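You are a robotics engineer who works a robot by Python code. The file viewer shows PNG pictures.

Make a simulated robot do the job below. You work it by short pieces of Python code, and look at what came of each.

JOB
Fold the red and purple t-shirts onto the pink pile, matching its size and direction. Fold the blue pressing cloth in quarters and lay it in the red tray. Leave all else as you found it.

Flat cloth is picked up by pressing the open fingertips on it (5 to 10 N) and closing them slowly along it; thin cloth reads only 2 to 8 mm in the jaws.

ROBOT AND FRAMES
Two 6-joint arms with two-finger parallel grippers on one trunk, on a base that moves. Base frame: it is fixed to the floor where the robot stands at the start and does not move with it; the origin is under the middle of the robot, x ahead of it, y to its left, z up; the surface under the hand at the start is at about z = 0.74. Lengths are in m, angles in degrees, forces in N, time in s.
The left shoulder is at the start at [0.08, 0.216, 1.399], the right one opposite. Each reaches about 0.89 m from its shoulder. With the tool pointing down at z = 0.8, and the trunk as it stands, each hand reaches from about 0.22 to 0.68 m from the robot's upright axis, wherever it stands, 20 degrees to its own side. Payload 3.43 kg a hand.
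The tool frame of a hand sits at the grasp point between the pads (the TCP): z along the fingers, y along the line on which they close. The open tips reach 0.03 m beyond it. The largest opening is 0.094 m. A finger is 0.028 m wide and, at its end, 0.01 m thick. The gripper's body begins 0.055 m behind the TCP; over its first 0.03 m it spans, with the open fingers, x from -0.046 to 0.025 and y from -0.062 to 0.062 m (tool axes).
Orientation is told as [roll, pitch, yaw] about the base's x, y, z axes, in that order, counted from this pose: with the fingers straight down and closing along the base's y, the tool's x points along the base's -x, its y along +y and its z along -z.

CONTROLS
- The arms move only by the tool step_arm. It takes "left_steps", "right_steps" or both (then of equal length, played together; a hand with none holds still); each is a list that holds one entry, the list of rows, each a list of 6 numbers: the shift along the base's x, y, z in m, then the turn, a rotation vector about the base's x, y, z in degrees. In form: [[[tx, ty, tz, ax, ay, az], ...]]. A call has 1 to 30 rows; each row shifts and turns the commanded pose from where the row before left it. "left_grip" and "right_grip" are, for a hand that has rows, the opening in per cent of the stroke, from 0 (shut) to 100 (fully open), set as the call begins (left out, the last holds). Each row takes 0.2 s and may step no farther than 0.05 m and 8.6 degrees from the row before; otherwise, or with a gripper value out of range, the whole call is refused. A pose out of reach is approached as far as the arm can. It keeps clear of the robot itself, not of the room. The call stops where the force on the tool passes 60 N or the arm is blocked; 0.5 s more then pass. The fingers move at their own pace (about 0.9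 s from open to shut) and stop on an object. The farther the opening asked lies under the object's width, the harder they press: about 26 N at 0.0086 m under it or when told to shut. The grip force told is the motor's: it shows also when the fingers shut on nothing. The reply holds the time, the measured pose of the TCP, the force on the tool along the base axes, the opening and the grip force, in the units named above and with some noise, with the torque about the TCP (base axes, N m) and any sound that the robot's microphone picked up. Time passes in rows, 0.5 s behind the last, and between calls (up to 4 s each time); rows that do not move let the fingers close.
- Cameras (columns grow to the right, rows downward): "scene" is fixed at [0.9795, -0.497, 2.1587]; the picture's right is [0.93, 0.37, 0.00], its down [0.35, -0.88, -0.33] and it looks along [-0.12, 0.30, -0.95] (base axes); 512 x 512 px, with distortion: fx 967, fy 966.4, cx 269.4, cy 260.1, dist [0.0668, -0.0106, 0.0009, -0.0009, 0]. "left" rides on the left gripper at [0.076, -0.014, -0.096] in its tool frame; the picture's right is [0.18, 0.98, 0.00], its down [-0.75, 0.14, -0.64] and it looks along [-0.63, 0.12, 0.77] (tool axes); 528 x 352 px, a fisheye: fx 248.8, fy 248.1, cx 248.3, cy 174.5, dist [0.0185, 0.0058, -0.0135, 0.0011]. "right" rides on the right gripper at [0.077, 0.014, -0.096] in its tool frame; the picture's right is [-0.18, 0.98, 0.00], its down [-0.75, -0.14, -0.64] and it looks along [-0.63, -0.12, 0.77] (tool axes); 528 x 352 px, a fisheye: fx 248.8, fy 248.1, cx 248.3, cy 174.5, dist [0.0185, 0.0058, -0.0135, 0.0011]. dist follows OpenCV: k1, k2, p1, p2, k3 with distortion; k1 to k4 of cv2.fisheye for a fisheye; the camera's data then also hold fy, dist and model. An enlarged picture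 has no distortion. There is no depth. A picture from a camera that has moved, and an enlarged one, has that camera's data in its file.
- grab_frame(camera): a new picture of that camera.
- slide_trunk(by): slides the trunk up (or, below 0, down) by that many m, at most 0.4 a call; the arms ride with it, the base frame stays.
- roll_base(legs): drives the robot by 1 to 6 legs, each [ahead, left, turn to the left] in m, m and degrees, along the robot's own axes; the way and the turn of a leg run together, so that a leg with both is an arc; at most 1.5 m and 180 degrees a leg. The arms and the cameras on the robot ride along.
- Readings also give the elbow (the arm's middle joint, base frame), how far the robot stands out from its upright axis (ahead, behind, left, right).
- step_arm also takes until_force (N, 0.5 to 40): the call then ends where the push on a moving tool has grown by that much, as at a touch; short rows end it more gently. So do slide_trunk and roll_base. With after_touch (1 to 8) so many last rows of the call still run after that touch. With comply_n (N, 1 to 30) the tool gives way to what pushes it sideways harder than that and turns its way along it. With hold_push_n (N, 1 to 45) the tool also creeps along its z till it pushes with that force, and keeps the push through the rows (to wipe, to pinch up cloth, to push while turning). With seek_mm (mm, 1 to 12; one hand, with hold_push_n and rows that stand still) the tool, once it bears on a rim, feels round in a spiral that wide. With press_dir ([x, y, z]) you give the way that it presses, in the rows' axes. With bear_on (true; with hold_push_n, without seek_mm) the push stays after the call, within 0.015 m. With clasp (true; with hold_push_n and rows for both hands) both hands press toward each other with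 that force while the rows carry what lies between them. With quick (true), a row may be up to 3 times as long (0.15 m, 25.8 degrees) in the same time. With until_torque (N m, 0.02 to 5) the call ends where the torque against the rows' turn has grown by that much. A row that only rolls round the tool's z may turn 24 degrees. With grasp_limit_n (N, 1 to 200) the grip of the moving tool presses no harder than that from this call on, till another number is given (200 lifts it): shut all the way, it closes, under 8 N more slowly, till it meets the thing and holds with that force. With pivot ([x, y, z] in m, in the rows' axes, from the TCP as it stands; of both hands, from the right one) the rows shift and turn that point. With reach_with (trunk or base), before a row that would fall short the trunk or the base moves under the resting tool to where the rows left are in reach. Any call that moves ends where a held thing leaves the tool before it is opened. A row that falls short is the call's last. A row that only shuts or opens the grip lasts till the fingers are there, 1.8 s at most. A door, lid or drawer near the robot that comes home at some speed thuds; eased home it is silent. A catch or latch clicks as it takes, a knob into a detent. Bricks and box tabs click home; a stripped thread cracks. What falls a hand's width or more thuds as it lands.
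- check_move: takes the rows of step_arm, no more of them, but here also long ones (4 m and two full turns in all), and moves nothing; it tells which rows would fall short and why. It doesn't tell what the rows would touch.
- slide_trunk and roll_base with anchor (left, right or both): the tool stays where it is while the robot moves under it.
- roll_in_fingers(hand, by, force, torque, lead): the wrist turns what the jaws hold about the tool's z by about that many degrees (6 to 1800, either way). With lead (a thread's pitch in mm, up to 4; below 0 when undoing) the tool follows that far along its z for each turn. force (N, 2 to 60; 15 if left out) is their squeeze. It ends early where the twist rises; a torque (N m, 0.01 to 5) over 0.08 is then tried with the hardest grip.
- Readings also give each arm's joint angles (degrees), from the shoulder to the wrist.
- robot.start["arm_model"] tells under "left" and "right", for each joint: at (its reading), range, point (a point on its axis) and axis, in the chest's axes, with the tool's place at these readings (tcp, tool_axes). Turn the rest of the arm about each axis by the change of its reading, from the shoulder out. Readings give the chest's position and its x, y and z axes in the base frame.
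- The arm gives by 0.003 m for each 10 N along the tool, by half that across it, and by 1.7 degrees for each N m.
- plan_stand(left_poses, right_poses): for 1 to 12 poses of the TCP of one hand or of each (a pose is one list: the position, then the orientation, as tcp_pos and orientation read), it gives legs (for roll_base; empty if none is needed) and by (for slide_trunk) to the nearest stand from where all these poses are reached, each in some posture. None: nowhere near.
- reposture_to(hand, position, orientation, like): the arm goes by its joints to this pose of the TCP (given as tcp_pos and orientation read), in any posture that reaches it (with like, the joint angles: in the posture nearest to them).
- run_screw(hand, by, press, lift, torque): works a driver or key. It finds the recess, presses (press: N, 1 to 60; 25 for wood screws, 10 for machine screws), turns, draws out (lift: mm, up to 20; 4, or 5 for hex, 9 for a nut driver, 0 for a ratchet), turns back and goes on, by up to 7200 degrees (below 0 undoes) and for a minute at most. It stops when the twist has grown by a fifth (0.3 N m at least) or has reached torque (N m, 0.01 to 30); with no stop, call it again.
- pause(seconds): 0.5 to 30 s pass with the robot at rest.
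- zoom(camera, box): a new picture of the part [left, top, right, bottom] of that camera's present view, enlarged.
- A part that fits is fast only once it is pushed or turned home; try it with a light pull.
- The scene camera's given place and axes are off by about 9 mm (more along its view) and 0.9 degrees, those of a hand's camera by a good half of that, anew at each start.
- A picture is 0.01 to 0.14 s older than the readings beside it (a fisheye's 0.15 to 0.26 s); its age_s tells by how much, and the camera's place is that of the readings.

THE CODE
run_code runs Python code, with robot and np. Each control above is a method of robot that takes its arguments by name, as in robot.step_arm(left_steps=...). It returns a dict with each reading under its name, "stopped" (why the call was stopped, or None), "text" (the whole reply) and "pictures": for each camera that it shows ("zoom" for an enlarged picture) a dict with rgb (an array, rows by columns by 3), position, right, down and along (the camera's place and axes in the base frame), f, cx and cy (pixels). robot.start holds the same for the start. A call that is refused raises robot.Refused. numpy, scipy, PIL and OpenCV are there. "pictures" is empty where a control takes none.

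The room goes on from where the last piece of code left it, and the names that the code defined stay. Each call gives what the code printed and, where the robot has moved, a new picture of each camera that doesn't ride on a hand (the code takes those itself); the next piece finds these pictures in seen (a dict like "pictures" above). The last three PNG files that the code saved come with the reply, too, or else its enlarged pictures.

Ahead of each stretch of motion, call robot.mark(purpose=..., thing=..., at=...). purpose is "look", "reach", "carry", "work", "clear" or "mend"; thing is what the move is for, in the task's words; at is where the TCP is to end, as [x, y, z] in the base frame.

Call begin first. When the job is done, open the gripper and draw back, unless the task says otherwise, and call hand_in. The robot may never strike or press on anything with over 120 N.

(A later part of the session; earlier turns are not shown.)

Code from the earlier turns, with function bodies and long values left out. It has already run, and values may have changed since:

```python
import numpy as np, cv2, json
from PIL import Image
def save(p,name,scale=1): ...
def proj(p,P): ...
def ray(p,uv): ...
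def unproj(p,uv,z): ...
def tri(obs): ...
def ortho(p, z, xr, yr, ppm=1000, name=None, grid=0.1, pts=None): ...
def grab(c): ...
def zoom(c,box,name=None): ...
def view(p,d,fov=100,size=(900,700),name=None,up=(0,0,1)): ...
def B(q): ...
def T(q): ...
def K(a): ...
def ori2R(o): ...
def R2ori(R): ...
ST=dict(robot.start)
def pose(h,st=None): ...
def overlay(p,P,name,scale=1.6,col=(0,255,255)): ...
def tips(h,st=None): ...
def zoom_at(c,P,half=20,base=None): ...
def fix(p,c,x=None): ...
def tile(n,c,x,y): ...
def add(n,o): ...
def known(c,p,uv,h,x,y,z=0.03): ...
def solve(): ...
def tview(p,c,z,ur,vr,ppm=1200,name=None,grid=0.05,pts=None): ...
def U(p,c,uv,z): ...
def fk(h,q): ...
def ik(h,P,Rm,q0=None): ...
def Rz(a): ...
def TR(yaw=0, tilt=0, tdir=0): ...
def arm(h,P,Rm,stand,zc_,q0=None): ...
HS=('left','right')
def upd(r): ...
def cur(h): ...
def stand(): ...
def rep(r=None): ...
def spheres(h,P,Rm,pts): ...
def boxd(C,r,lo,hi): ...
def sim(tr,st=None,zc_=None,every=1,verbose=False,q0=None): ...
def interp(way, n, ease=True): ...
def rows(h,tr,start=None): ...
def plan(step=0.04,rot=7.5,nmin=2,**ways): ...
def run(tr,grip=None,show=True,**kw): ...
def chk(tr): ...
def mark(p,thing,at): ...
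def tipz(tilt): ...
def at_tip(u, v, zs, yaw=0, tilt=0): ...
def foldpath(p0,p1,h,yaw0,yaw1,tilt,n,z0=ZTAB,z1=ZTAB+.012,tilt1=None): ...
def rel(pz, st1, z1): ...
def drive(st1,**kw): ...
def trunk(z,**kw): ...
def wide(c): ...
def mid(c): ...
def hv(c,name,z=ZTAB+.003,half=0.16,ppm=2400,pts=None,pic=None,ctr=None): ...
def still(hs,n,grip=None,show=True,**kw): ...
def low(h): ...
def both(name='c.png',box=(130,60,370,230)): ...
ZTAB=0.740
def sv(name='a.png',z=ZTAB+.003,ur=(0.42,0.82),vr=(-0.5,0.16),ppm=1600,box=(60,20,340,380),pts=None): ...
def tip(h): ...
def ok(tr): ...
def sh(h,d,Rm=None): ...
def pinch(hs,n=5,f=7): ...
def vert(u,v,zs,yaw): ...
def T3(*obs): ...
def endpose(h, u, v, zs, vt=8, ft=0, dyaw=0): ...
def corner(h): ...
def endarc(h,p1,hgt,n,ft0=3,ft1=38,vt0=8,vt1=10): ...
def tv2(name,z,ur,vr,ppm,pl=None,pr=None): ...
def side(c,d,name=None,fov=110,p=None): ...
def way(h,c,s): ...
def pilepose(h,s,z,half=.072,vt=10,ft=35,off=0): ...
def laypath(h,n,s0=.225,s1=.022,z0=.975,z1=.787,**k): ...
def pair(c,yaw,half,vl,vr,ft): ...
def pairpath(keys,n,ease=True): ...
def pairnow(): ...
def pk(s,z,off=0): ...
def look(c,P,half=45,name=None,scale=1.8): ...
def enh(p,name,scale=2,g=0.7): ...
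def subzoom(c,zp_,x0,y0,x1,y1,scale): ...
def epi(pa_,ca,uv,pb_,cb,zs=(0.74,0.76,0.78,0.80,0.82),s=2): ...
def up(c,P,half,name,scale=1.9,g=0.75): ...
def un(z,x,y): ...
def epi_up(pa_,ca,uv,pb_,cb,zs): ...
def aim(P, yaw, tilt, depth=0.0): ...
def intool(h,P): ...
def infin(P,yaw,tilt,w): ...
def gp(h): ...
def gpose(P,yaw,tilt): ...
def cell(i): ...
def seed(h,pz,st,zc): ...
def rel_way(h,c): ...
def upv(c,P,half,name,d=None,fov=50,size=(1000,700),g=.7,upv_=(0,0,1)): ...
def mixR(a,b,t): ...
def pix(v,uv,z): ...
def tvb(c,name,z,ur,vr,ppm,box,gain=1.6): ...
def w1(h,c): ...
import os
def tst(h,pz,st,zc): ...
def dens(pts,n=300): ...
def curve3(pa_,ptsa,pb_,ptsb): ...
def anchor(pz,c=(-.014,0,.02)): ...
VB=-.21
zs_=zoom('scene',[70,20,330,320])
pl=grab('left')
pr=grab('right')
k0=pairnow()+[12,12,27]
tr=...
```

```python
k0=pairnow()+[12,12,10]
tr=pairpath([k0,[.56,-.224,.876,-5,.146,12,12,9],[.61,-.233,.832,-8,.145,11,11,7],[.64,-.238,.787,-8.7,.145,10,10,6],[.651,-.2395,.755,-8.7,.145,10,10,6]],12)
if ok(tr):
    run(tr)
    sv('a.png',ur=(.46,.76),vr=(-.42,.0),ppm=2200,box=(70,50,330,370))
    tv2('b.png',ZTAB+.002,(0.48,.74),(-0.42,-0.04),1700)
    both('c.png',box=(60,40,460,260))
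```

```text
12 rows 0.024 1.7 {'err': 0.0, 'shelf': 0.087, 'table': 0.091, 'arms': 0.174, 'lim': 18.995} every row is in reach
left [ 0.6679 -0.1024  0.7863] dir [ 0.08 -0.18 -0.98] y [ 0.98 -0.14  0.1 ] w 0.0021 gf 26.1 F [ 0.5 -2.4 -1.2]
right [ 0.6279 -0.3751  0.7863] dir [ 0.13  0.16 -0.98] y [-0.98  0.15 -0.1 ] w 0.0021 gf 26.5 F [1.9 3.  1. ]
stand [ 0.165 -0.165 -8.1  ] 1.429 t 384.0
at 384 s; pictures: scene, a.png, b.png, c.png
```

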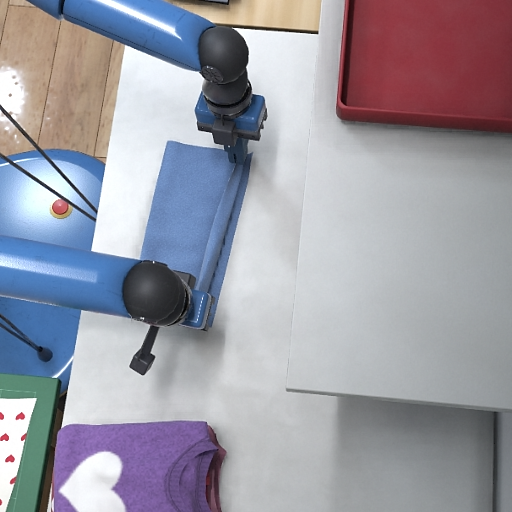

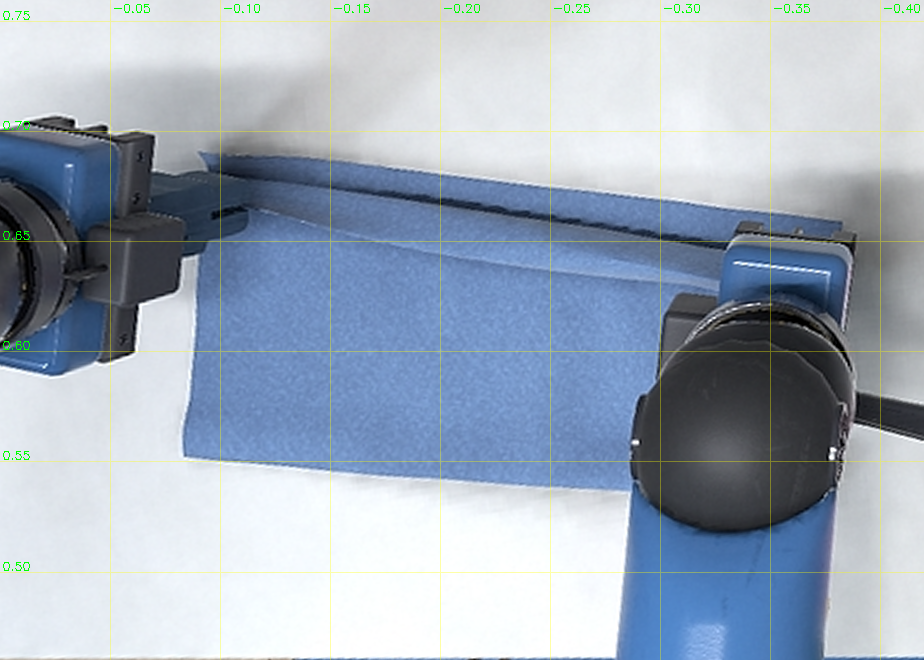

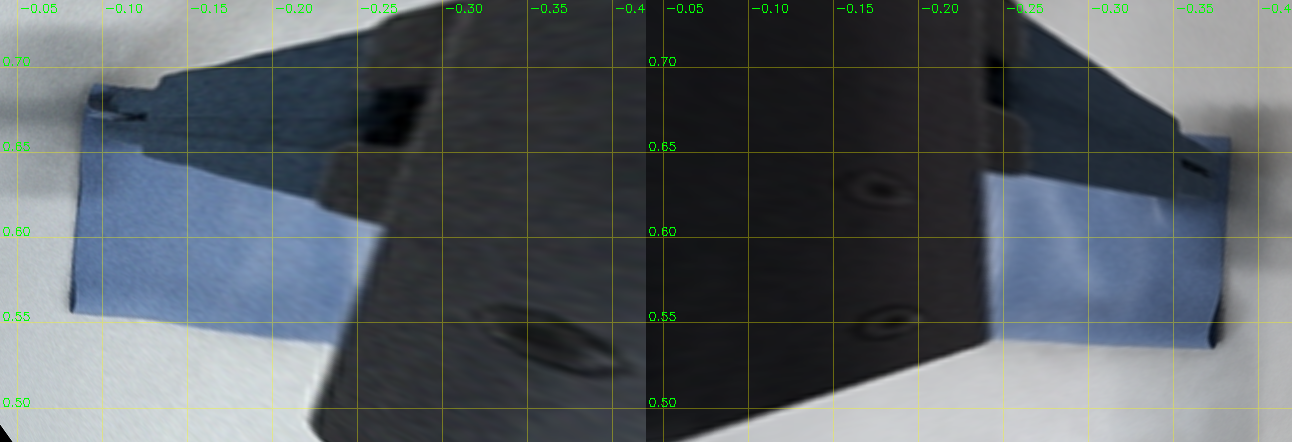

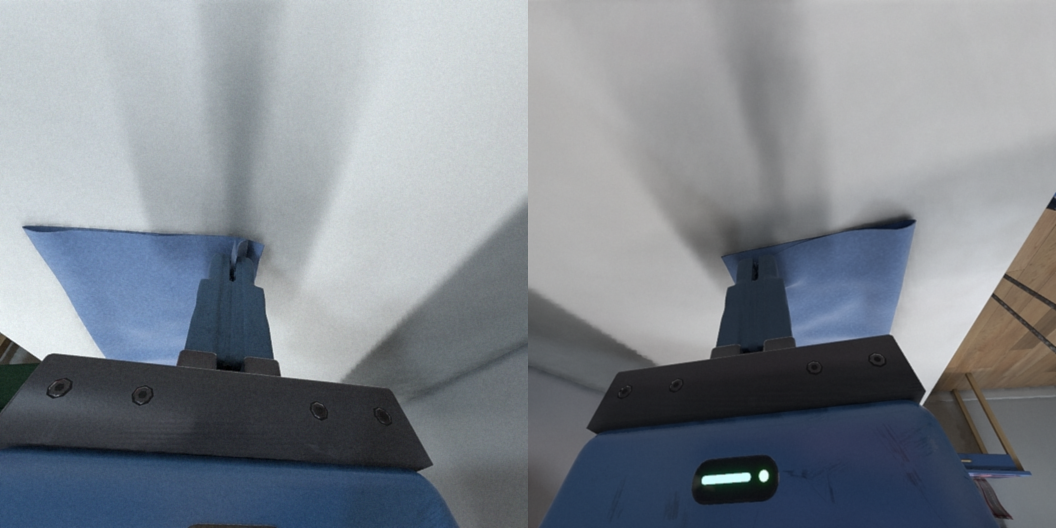

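```python
cl,cr=corner('left'),corner('right'); print(cl,cr)
f=Rz(-7)@np.array([1.,0,0]); Z=np.array([0,0,1.])
run({'left':[sh('left',-f*.004-Z*.002),sh('left',-f*.008-Z*.004),sh('left',-f*.009-Z*.005)],'right':[sh('right',-f*.010-Z*.002),sh('right',-f*.021-Z*.004),sh('right',-f*.026-Z*.005)]},show=False)
mark('clear','blue pressing cloth',cur('left')[0]+np.array([.05,0,.05]))
still(HS,2,grip=40,show=False); both('b.png',box=(130,60,370,230))
tr=plan(step=.018,left=[sh('left',f*.02),sh('left',f*.05+Z*.001),sh('left',f*.06+Z*.015),sh('left',f*.04+Z*.05+np.array([0,-.01,0]))],
        right=[sh('right',f*.03),sh('right',f*.078+Z*.001),sh('right',f*.088+Z*.015),sh('right',f*.06+Z*.05+np.array([0,.0,0]))])
if ok(tr):
    run(tr)
    sv('a.png',ur=(.46,.76),vr=(-.42,.0),ppm=2200,box=(70,50,330,370))
    tv2('c.png',ZTAB+.003,(0.48,.74),(-0.42,-0.04),1700)
```

```text
[ 0.67236488 -0.09452816  0.7546695 ] [ 0.62993296 -0.383471    0.75455925]
10 rows 0.018 0.0 {'err': 0.0, 'shelf': 0.035, 'table': 0.086, 'arms': 0.164, 'lim': 34.013} every row is in reach
left [ 0.6983 -0.1151  0.8309] dir [ 0.07 -0.17 -0.98] y [ 0.98 -0.15  0.1 ] w 0.038 gf 0.1 F [-0.2 -0.2 -1.1]
right [ 0.6609 -0.3802  0.832 ] dir [ 0.13  0.15 -0.98] y [-0.98  0.15 -0.1 ] w 0.0372 gf 0.1 F [0.3 0.3 1.7]
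stand [ 0.165 -0.165 -8.1  ] 1.429 t 389.6
at 390 s; pictures: scene, b.png, a.png, c.png
```

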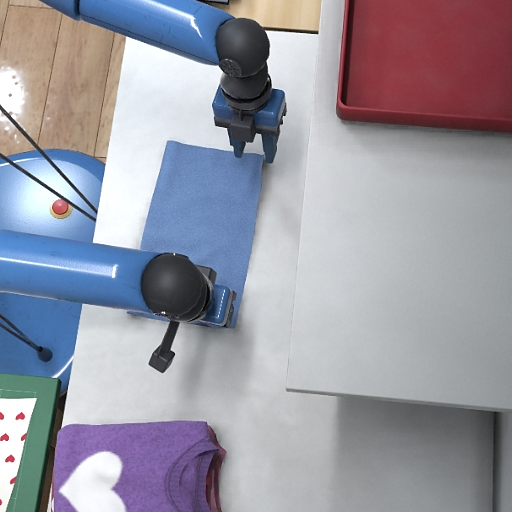

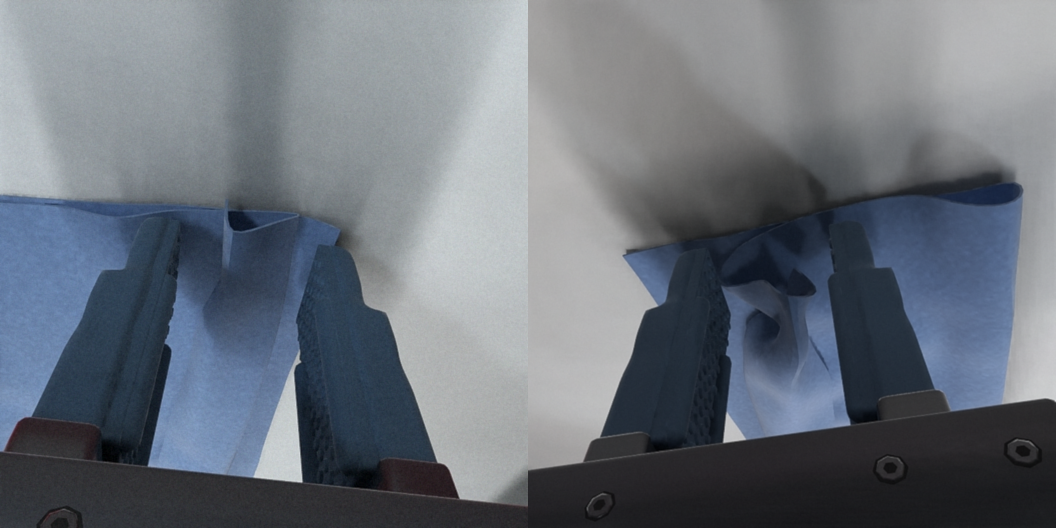

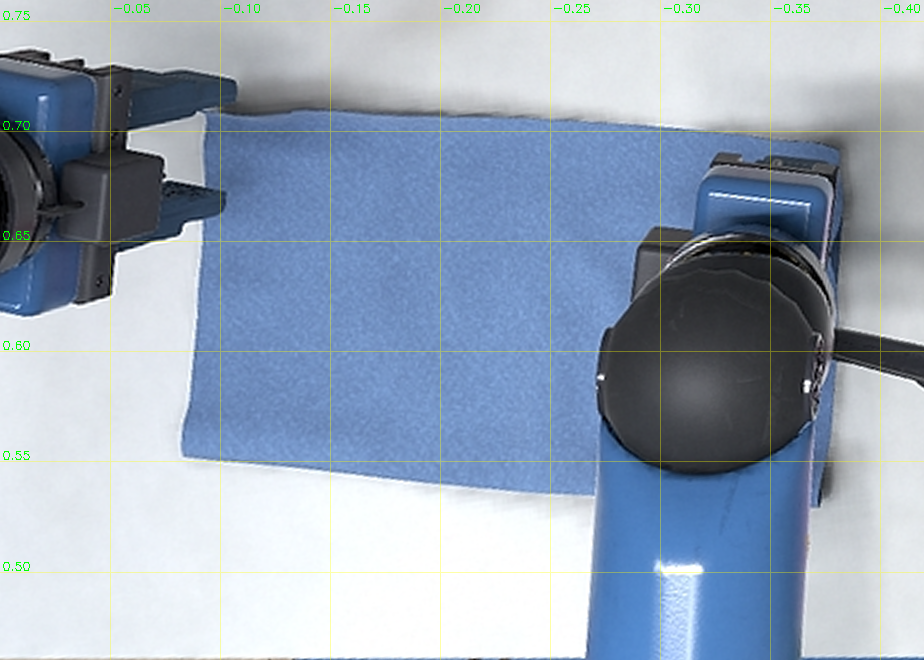

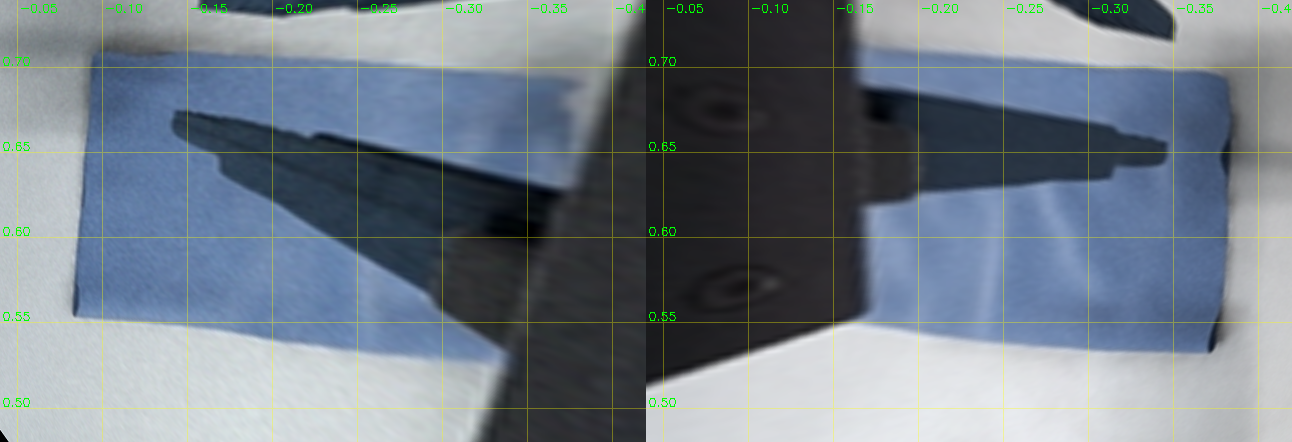

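```python
gL=endpose('left',.7005,-.100,ZTAB+.007,9,-6,-3); gR=endpose('right',.6855,-.374,ZTAB+.006,9,-3,-3)
tr=plan(step=.015,left=[gL],right=[endpose('right',.682,-.376,ZTAB+.025,9,-1,-4),gR])
if ok(tr):
    mark('mend','blue pressing cloth',gL[0]); run(tr,grip={'left':24,'right':28},show=False); both('a.png',box=(150,70,350,220))
    pinch(HS,5); both('b.png',box=(150,70,350,220))
```

```text
6 rows 0.013 2.6 {'err': 0.0, 'shelf': 0.031, 'table': 0.084, 'arms': 0.154, 'lim': 34.05} every row is in reach
low [np.float64(0.7408), np.float64(0.7404)] [7.9, 6.9]
left [ 0.7043 -0.1087  0.7729] dir [-0.11 -0.16 -0.98] y [ 0.99 -0.05 -0.1 ] w 0.0032 gf 25.9 F [ 1.9 -1.8  6.5]
right [ 0.6888 -0.3652  0.7727] dir [-0.04  0.15 -0.99] y [-1.    0.06  0.05] w 0.0017 gf 26.3 F [1.8 0.5 7.3]
stand [ 0.163 -0.165 -8.1  ] 1.429 t 394.0
at 394 s; pictures: scene, a.png, b.png
```

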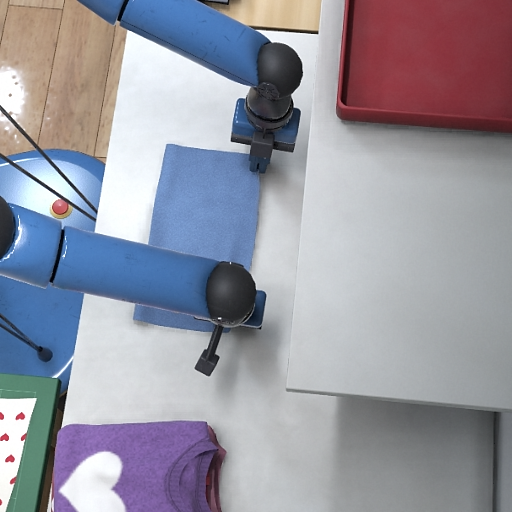

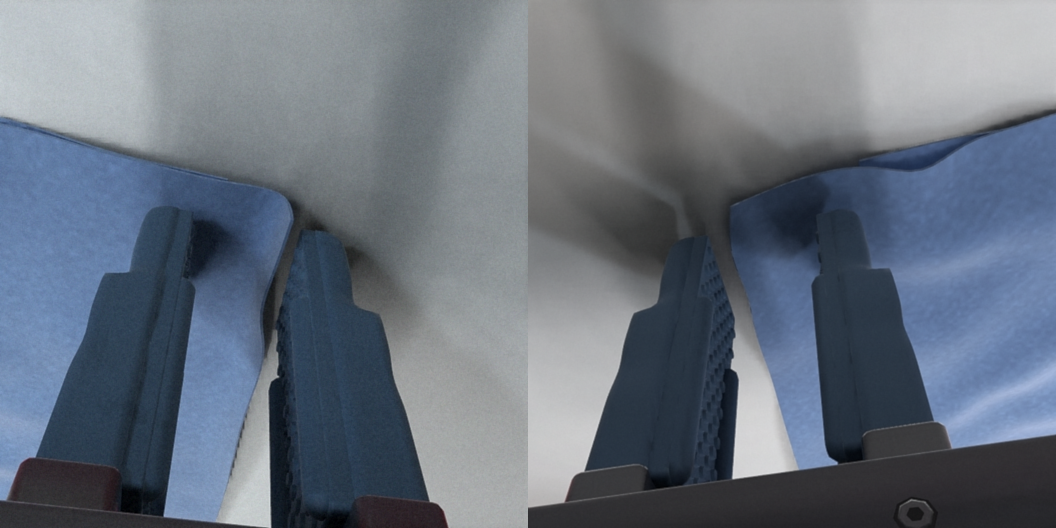

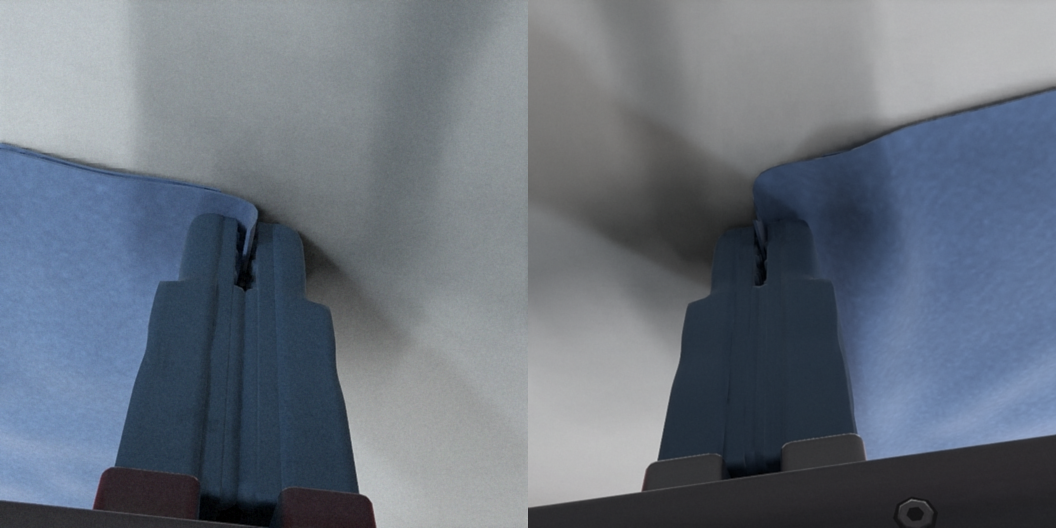

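```python
k0=pairnow(); print(np.round(k0,4),corner('left'),corner('right'))
tr=plan(step=.015,left=[endpose('left',.684,-.101,.775,9,-2,-3)],right=[endpose('right',.668,-.373,.775,9,-1,-3)])
if ok(tr):
    run(tr); both('b.png',box=(110,40,390,240))
    sv('a.png',ur=(.46,.76),vr=(-.42,.0),ppm=2200,box=(70,50,330,370))
```

```text
[ 0.6942 -0.237   0.7412 -3.0715  0.1371] [ 0.70149737 -0.10011471  0.74127486] [ 0.6868049  -0.37392136  0.74105151]
4 rows 0.012 1.2 {'err': 0.0, 'shelf': 0.036, 'table': 0.086, 'arms': 0.152, 'lim': 32.561} every row is in reach
left [ 0.6831 -0.1096  0.803 ] dir [-0.05 -0.16 -0.99] y [ 1.   -0.06 -0.04] w 0.0019 gf 26.2 F [ 0.7 -0.5  0.4]
right [ 0.6673 -0.3645  0.803 ] dir [-0.02  0.16 -0.99] y [-1.    0.06  0.03] w 0.0017 gf 26.0 F [-0.3  1.4  0.3]
stand [ 0.165 -0.165 -8.1  ] 1.429 t 395.3
at 396 s; pictures: scene, b.png, a.png
```

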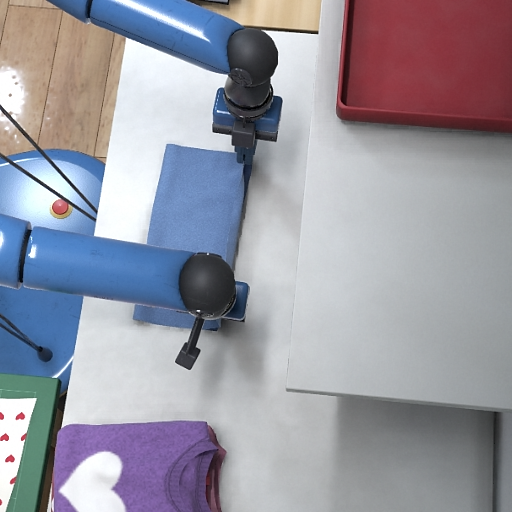

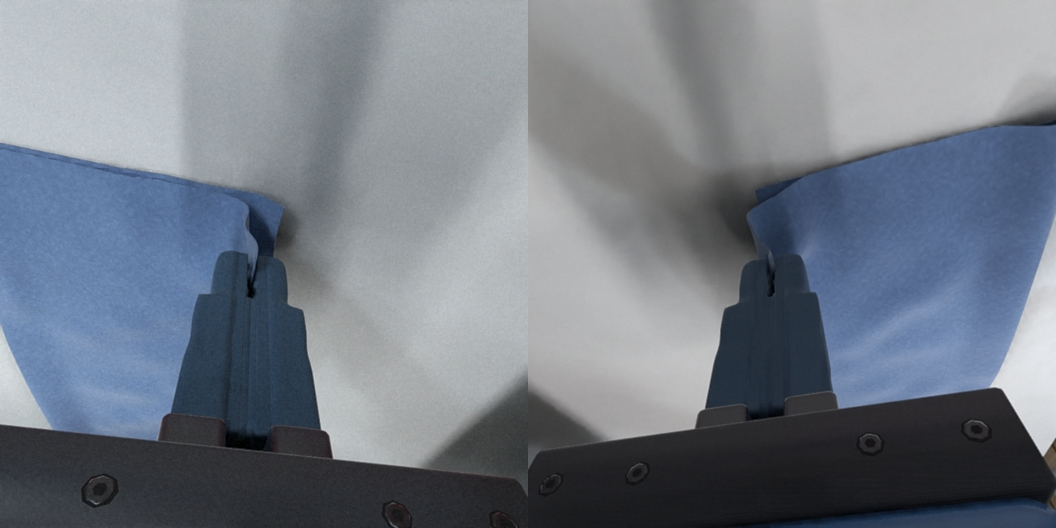

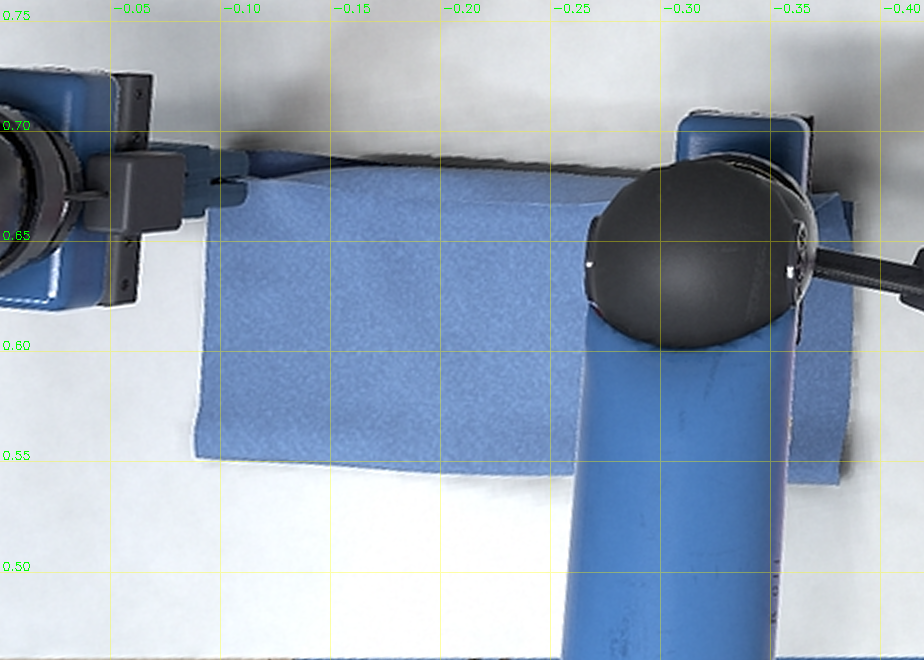

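```python
def ep(h,u,v,z,ft): return endpose(h,u,v,z,9,ft,-5)
tr=plan(step=.028,left=[ep('left',.64,-.098,.838,3),ep('left',.575,-.093,.874,6),ep('left',.63,-.097,.835,3),ep('left',.677,-.100,.778,0),ep('left',.6885,-.100,.749,-1)],
        right=[ep('right',.615,-.370,.835,3),ep('right',.54,-.365,.864,6),ep('right',.597,-.369,.828,3),ep('right',.641,-.372,.775,0),ep('right',.652,-.372,.749,-1)])
if ok(tr):
    mark('mend','blue pressing cloth',tr['left'][-1][0]); run(tr); both('b.png',box=(60,40,460,260))
    sv('a.png',ur=(.46,.76),vr=(-.42,.0),ppm=2200,box=(70,50,330,370))
    tv2('c.png',ZTAB+.003,(0.48,.74),(-0.42,-0.04),1700)
```

```text
19 rows 0.028 1.3 {'err': 0.0, 'shelf': 0.047, 'table': 0.09, 'arms': 0.152, 'lim': 18.866} every row is in reach
left [ 0.6881 -0.108   0.781 ] dir [-0.02 -0.16 -0.99] y [ 1.   -0.09 -0.01] w 0.0019 gf 26.1 F [ 1.2 -1.2  0.5]
right [ 0.6538 -0.3629  0.7806] dir [ 0.    0.15 -0.99] y [-1.    0.08  0.01] w 0.0017 gf 25.9 F [0.5 0.4 1.1]
stand [ 0.165 -0.165 -8.1  ] 1.429 t 399.8
at 400 s; pictures: scene, b.png, a.png, c.png
```

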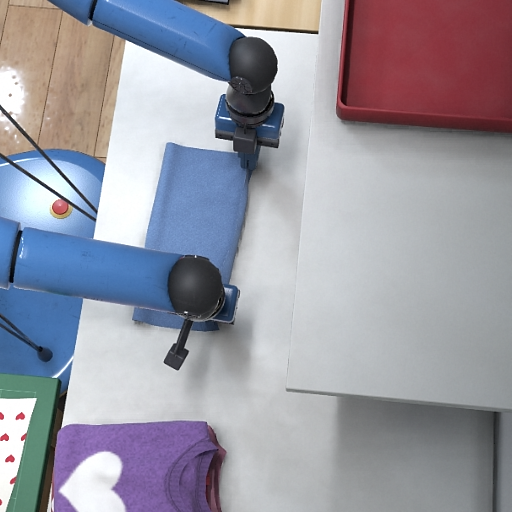

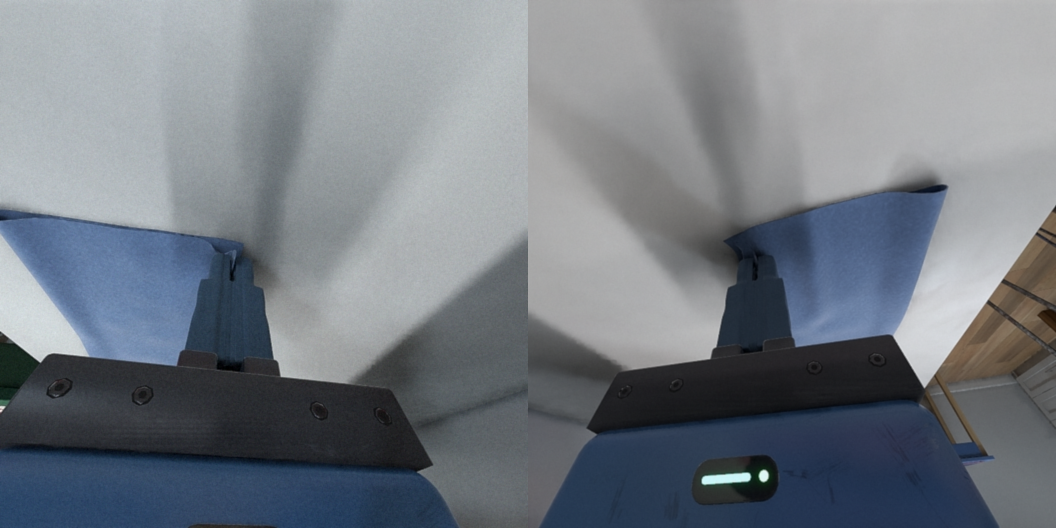

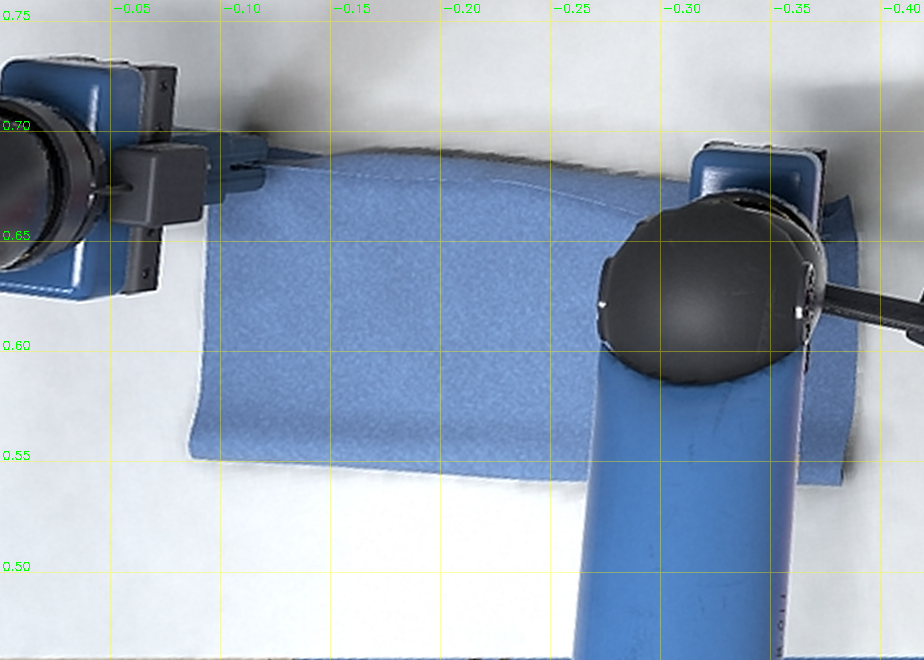

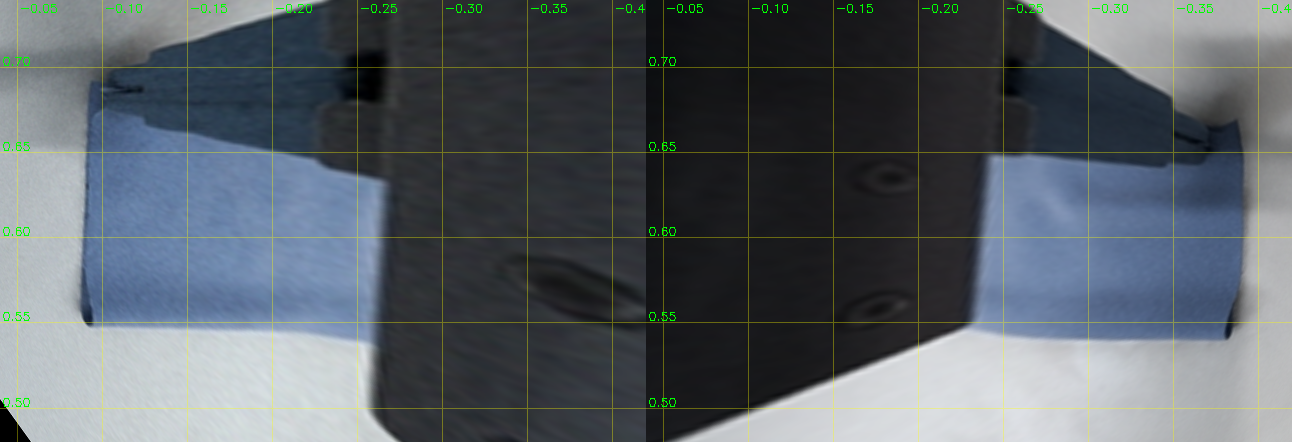

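```python
upv('right',(.61,-.37,.745),140,'a.png',fov=70,size=(1200,650),g=.85)
upv('left',(.62,-.11,.745),140,'b.png',fov=70,size=(1200,650),g=.85)
z_=zoom('scene',[170,130,280,240]); enh(z_,'c.png',1.8,1.0)
```

```text
at 400 s; pictures: a.png, b.png, c.png
```

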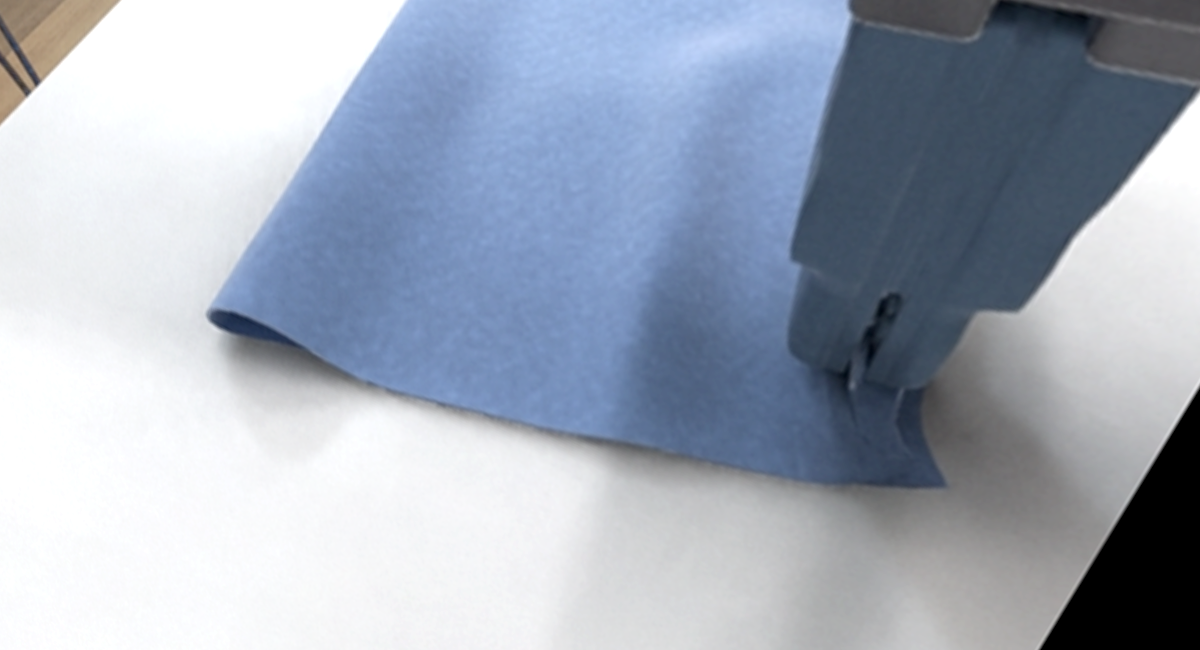

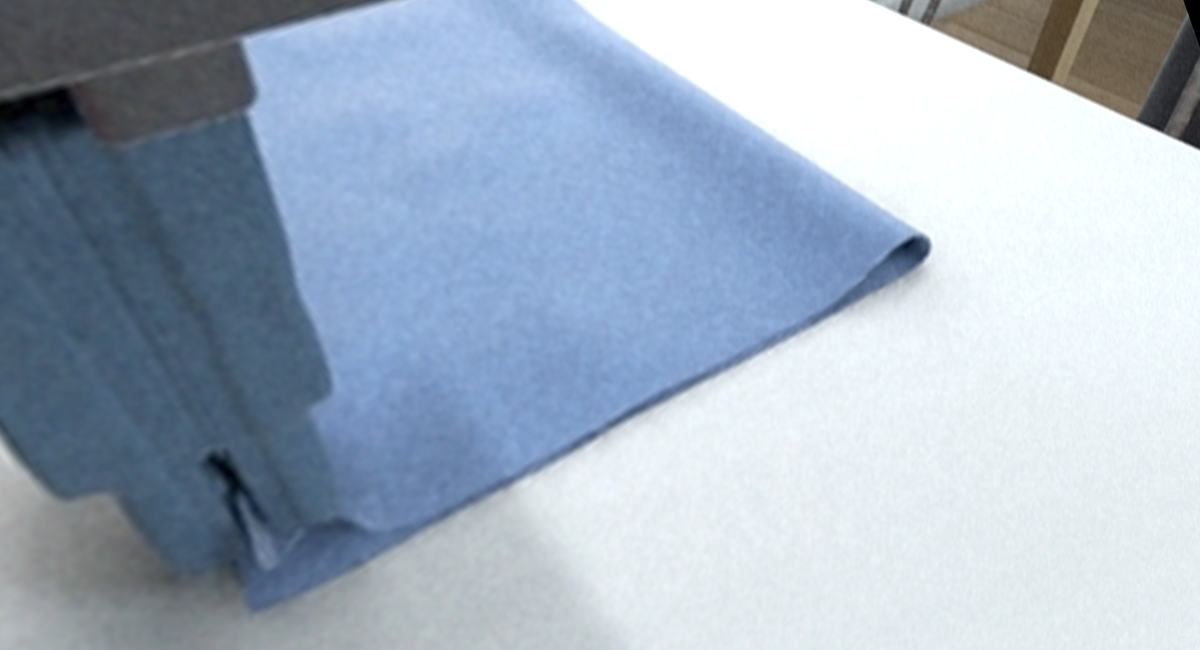

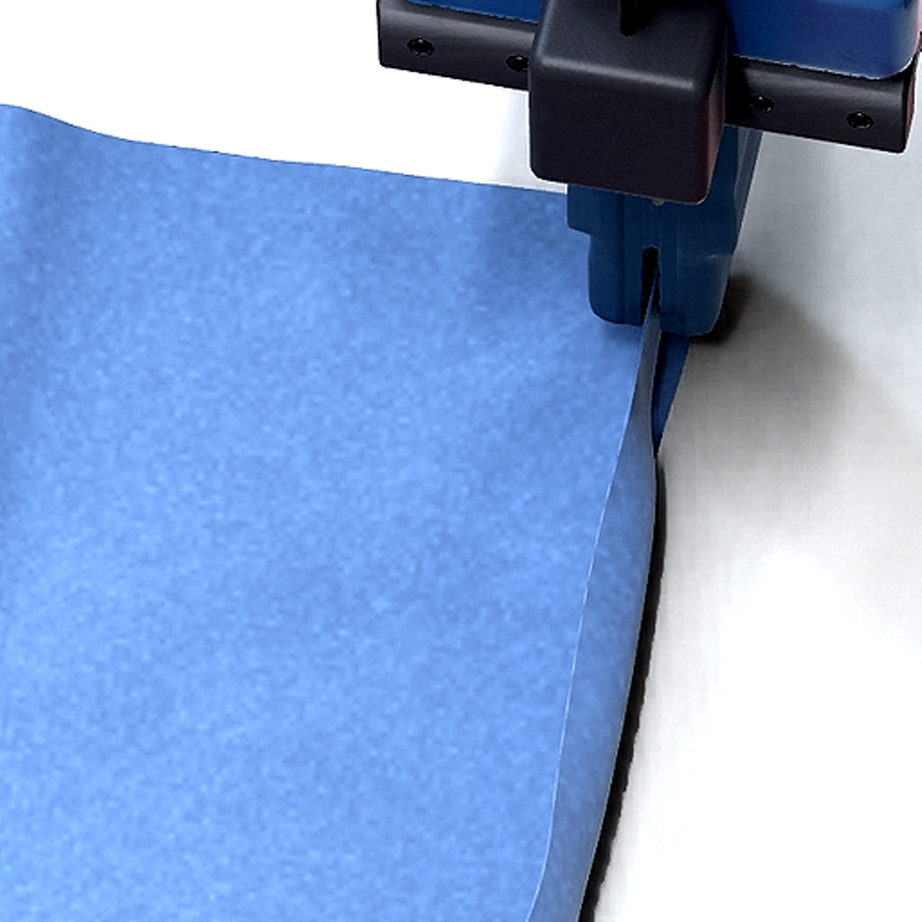

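```python
tr=plan(step=.032,left=[ep('left',.655,-.098,.83,2),ep('left',.575,-.092,.882,4),ep('left',.50,-.086,.862,4),ep('left',.438,-.081,.797,4)],
        right=[ep('right',.625,-.370,.83,2),ep('right',.555,-.365,.88,4),ep('right',.483,-.360,.86,4),ep('right',.422,-.355,.795,4)])
sim(tr,every=4,verbose=True)
if ok(tr):
    mark('mend','blue pressing cloth',tr['left'][-1][0]); run(tr)
    sv('a.png',ur=(.42,.76),vr=(-.42,.0),ppm=2200,box=(50,50,330,370))
    upv('right',(.52,-.36,.745),150,'b.png',fov=80,size=(1200,650),g=.85)
```

```text
0 l q[ -7  14  67   9 -79 -81] e0.000 sh0.052 tb0.106 r q[ -7  15  65   9 -80 -87] e0.000 sh0.087 tb0.105 arms 0.153
4 l q[ -9   4  94   8 -93 -77] e0.000 sh0.091 tb0.182 r q[ -8   6  91   9 -94 -85] e0.000 sh0.117 tb0.180 arms 0.152
8 l q[-14 -13 117   7 -98 -72] e0.000 sh0.182 tb0.215 r q[ -9 -11 115   9 -99 -83] e0.000 sh0.205 tb0.212 arms 0.153
12 l q[-22 -26 117   6 -85 -66] e0.000 sh0.274 tb0.168 r q[-11 -23 115   9 -87 -83] e0.000 sh0.293 tb0.167 arms 0.154
14 l q[-24 -28 113   6 -78 -64] e0.000 sh0.302 tb0.141 r q[-11 -26 112   9 -81 -83] e0.000 sh0.318 tb0.140 arms 0.153
15 rows 0.031 0.7 {'err': 0.0, 'shelf': 0.052, 'table': 0.105, 'arms': 0.152, 'lim': 14.743} every row is in reach
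left [ 0.4352 -0.0901  0.8279] dir [ 0.05 -0.15 -0.99] y [ 0.99 -0.08  0.06] w 0.0019 gf 26.0 F [ 0.3 -0.6  0.4]
right [ 0.4198 -0.3461  0.8259] dir [ 0.08  0.15 -0.98] y [-0.99  0.09 -0.07] w 0.0017 gf 26.5 F [-0.5  1.9 -0.1]
stand [ 0.165 -0.165 -8.1  ] 1.429 t 403.3
at 403 s; pictures: scene, a.png, b.png
```

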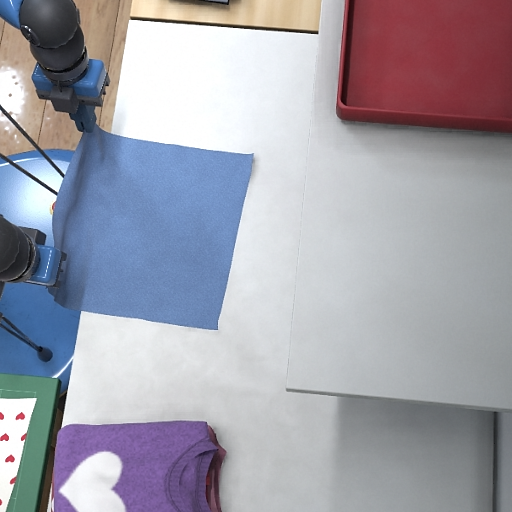

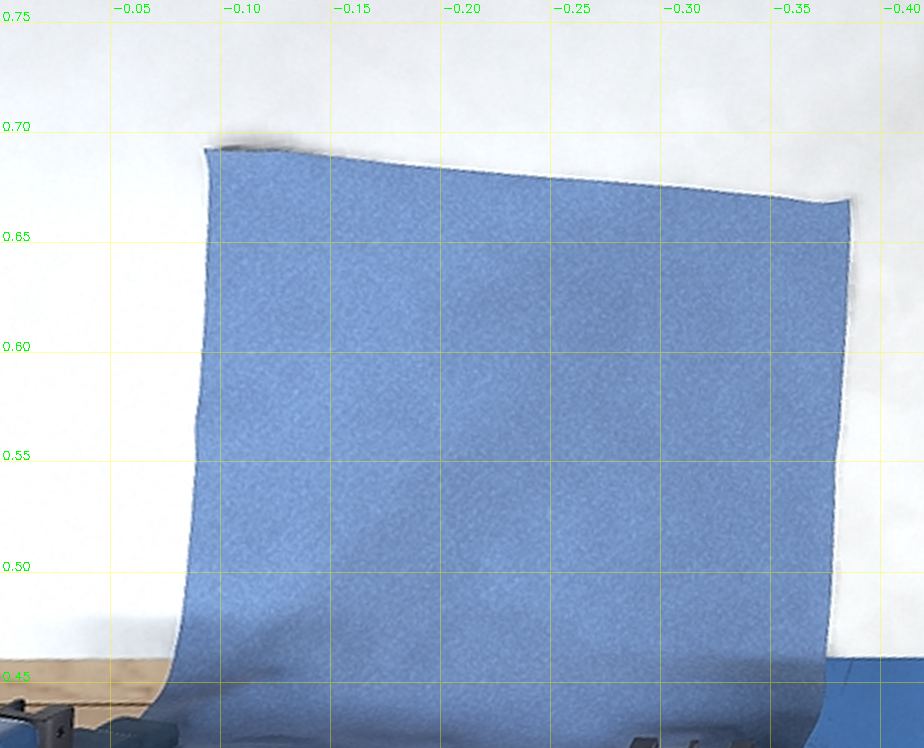

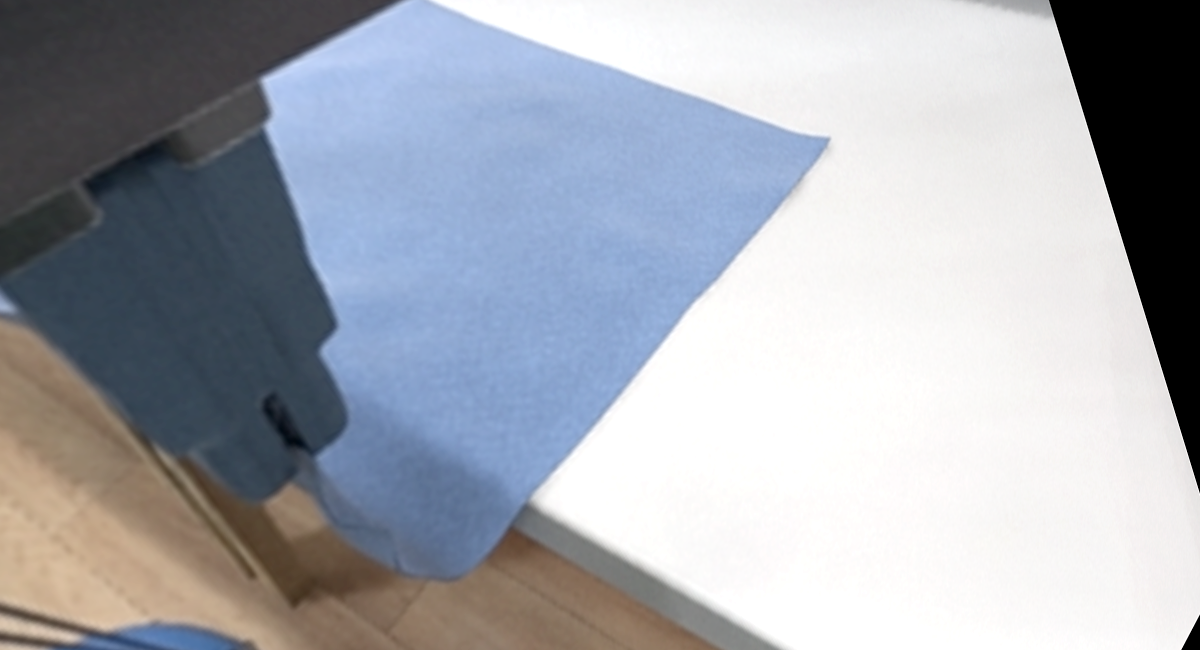

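```python
def arcw(h,uc,R,v0,v1):
    out=[]
    for a,k in [(125,.93),(95,.95),(65,.93),(40,.94),(18,.97)]:
        u=uc+R*k*np.cos(np.radians(a)); out.append(ep(h,u,v0+(v1-v0)*(u-.43)/(uc+R-.43),.745+R*k*np.sin(np.radians(a)),4 if a>50 else 2))
    return out+[ep(h,uc+R,v1,.750,1)]
tr=plan(step=.03,left=arcw('left',.546,.140,-.081,-.101),right=arcw('right',.522,.131,-.355,-.374))
if ok(tr):
    mark('work','blue pressing cloth',tr['left'][-1][0]); run(tr)
    sv('a.png',ur=(.46,.76),vr=(-.42,.0),ppm=2200,box=(70,50,330,370))
    upv('right',(.61,-.37,.745),140,'_1.png',fov=70,size=(1000,500),g=.85); upv('left',(.62,-.11,.745),140,'_2.png',fov=70,size=(1000,500),g=.85)
    im=np.vstack([np.array(Image.open(n_)) for n_ in('_1.png','_2.png')]); os.remove('_1.png'); os.remove('_2.png'); Image.fromarray(im).save('b.png')
```

```text
15 rows 0.03 1.0 {'err': 0.0, 'shelf': 0.06, 'table': 0.091, 'arms': 0.152, 'lim': 17.05} every row is in reach
left [ 0.6852 -0.1098  0.782 ] dir [ 0.   -0.15 -0.99] y [ 1.   -0.09  0.02] w 0.0019 gf 25.8 F [ 1.7 -0.4 -1.5]
right [ 0.6541 -0.3654  0.7819] dir [ 0.03  0.16 -0.99] y [-1.    0.09 -0.02] w 0.0017 gf 25.8 F [ 0.5 -0.2 -1.4]
stand [ 0.165 -0.165 -8.1  ] 1.429 t 407.0
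at 407 s; pictures: scene, a.png, b.png
```

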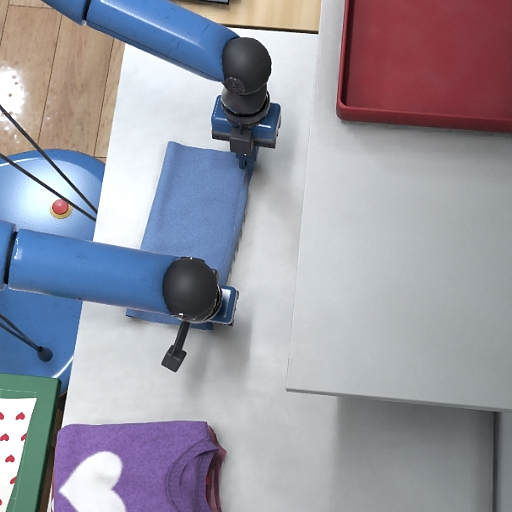

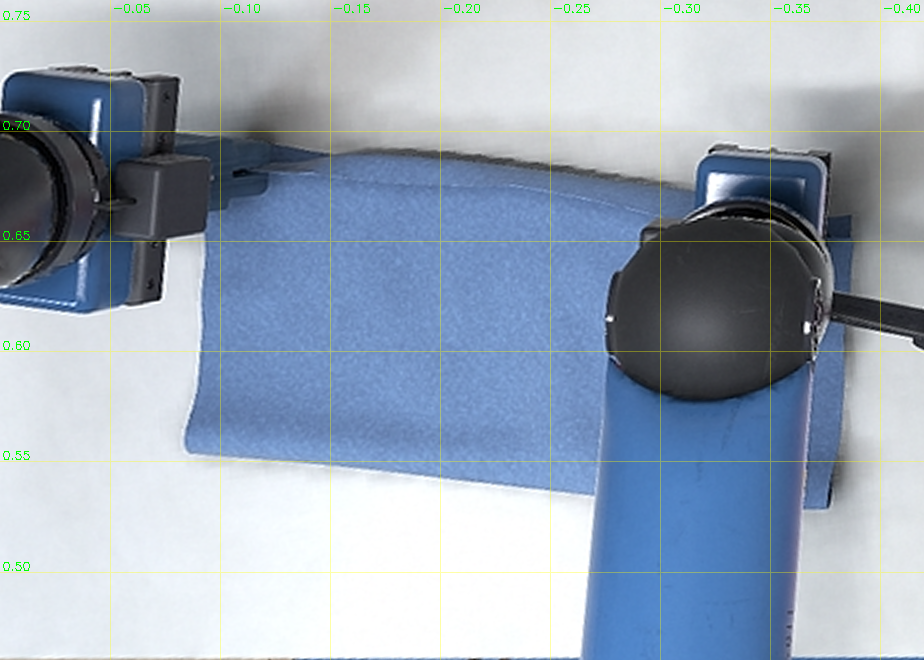

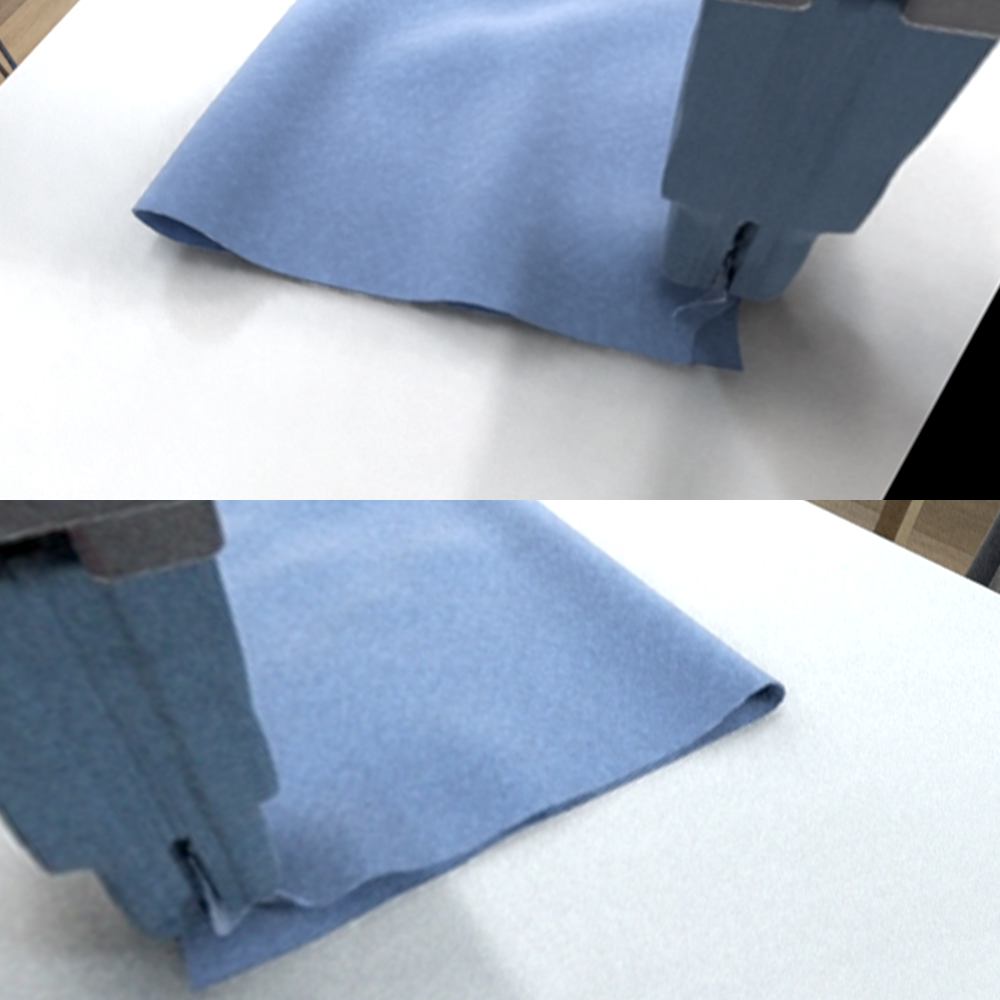

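```python
f=Rz(-5)@np.array([1.,0,0])
for vl,vr,ft in [(3,25,0),(3,30,0),(0,25,0),(5,20,0)]:
    ps=pair((.612,-.237,ZTAB),-94.5,.06,vl,vr,ft); print(vl,vr,sim({h:[ps[h]] for h in HS},q0={'left':np.array([-20,20,0,60,0,-80,-150.]),'right':np.array([-20,0,0,90,0,-70,0.])},verbose=True))
print(ST['left_joint angles'],ST['right_joint angles'])
```

```text
0 l q[ -27   28   40    2  -71 -150] e0.000 sh0.079 tb0.082 r q[-41  -6  83 -18 -58  44] e0.000 sh0.263 tb0.067 arms 0.024
3 25 {'err': 0.0, 'shelf': 0.079, 'table': 0.067, 'arms': 0.024, 'lim': 22.076}
0 l q[ -27   28   40    2  -71 -150] e0.000 sh0.079 tb0.082 r q[-43  -8  83 -23 -54  50] e0.000 sh0.274 tb0.060 arms 0.036
3 30 {'err': 0.0, 'shelf': 0.079, 'table': 0.06, 'arms': 0.036, 'lim': 22.076}
0 l q[ -28   25   45    0  -70 -149] e0.000 sh0.089 tb0.082 r q[-41  -6  83 -18 -58  44] e0.000 sh0.263 tb0.067 arms 0.018
0 25 {'err': 0.0, 'shelf': 0.089, 'table': 0.067, 'arms': 0.018, 'lim': 23.403}
0 l q[ -27   31   36    3  -71 -151] e0.000 sh0.072 tb0.082 r q[-39  -4  82 -13 -62  40] e0.000 sh0.253 tb0.075 arms 0.016
5 20 {'err': 0.0, 'shelf': 0.072, 'table': 0.075, 'arms': 0.016, 'lim': 21.186}
[-7.6, 13.9, 0.0, 64.2, 8.7, -75.6, -81.7] [-7.1, 15.6, 0.0, 61.7, 9.4, -75.9, -88.4]
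at 407 s; pictures: none, as the robot has not moved
```

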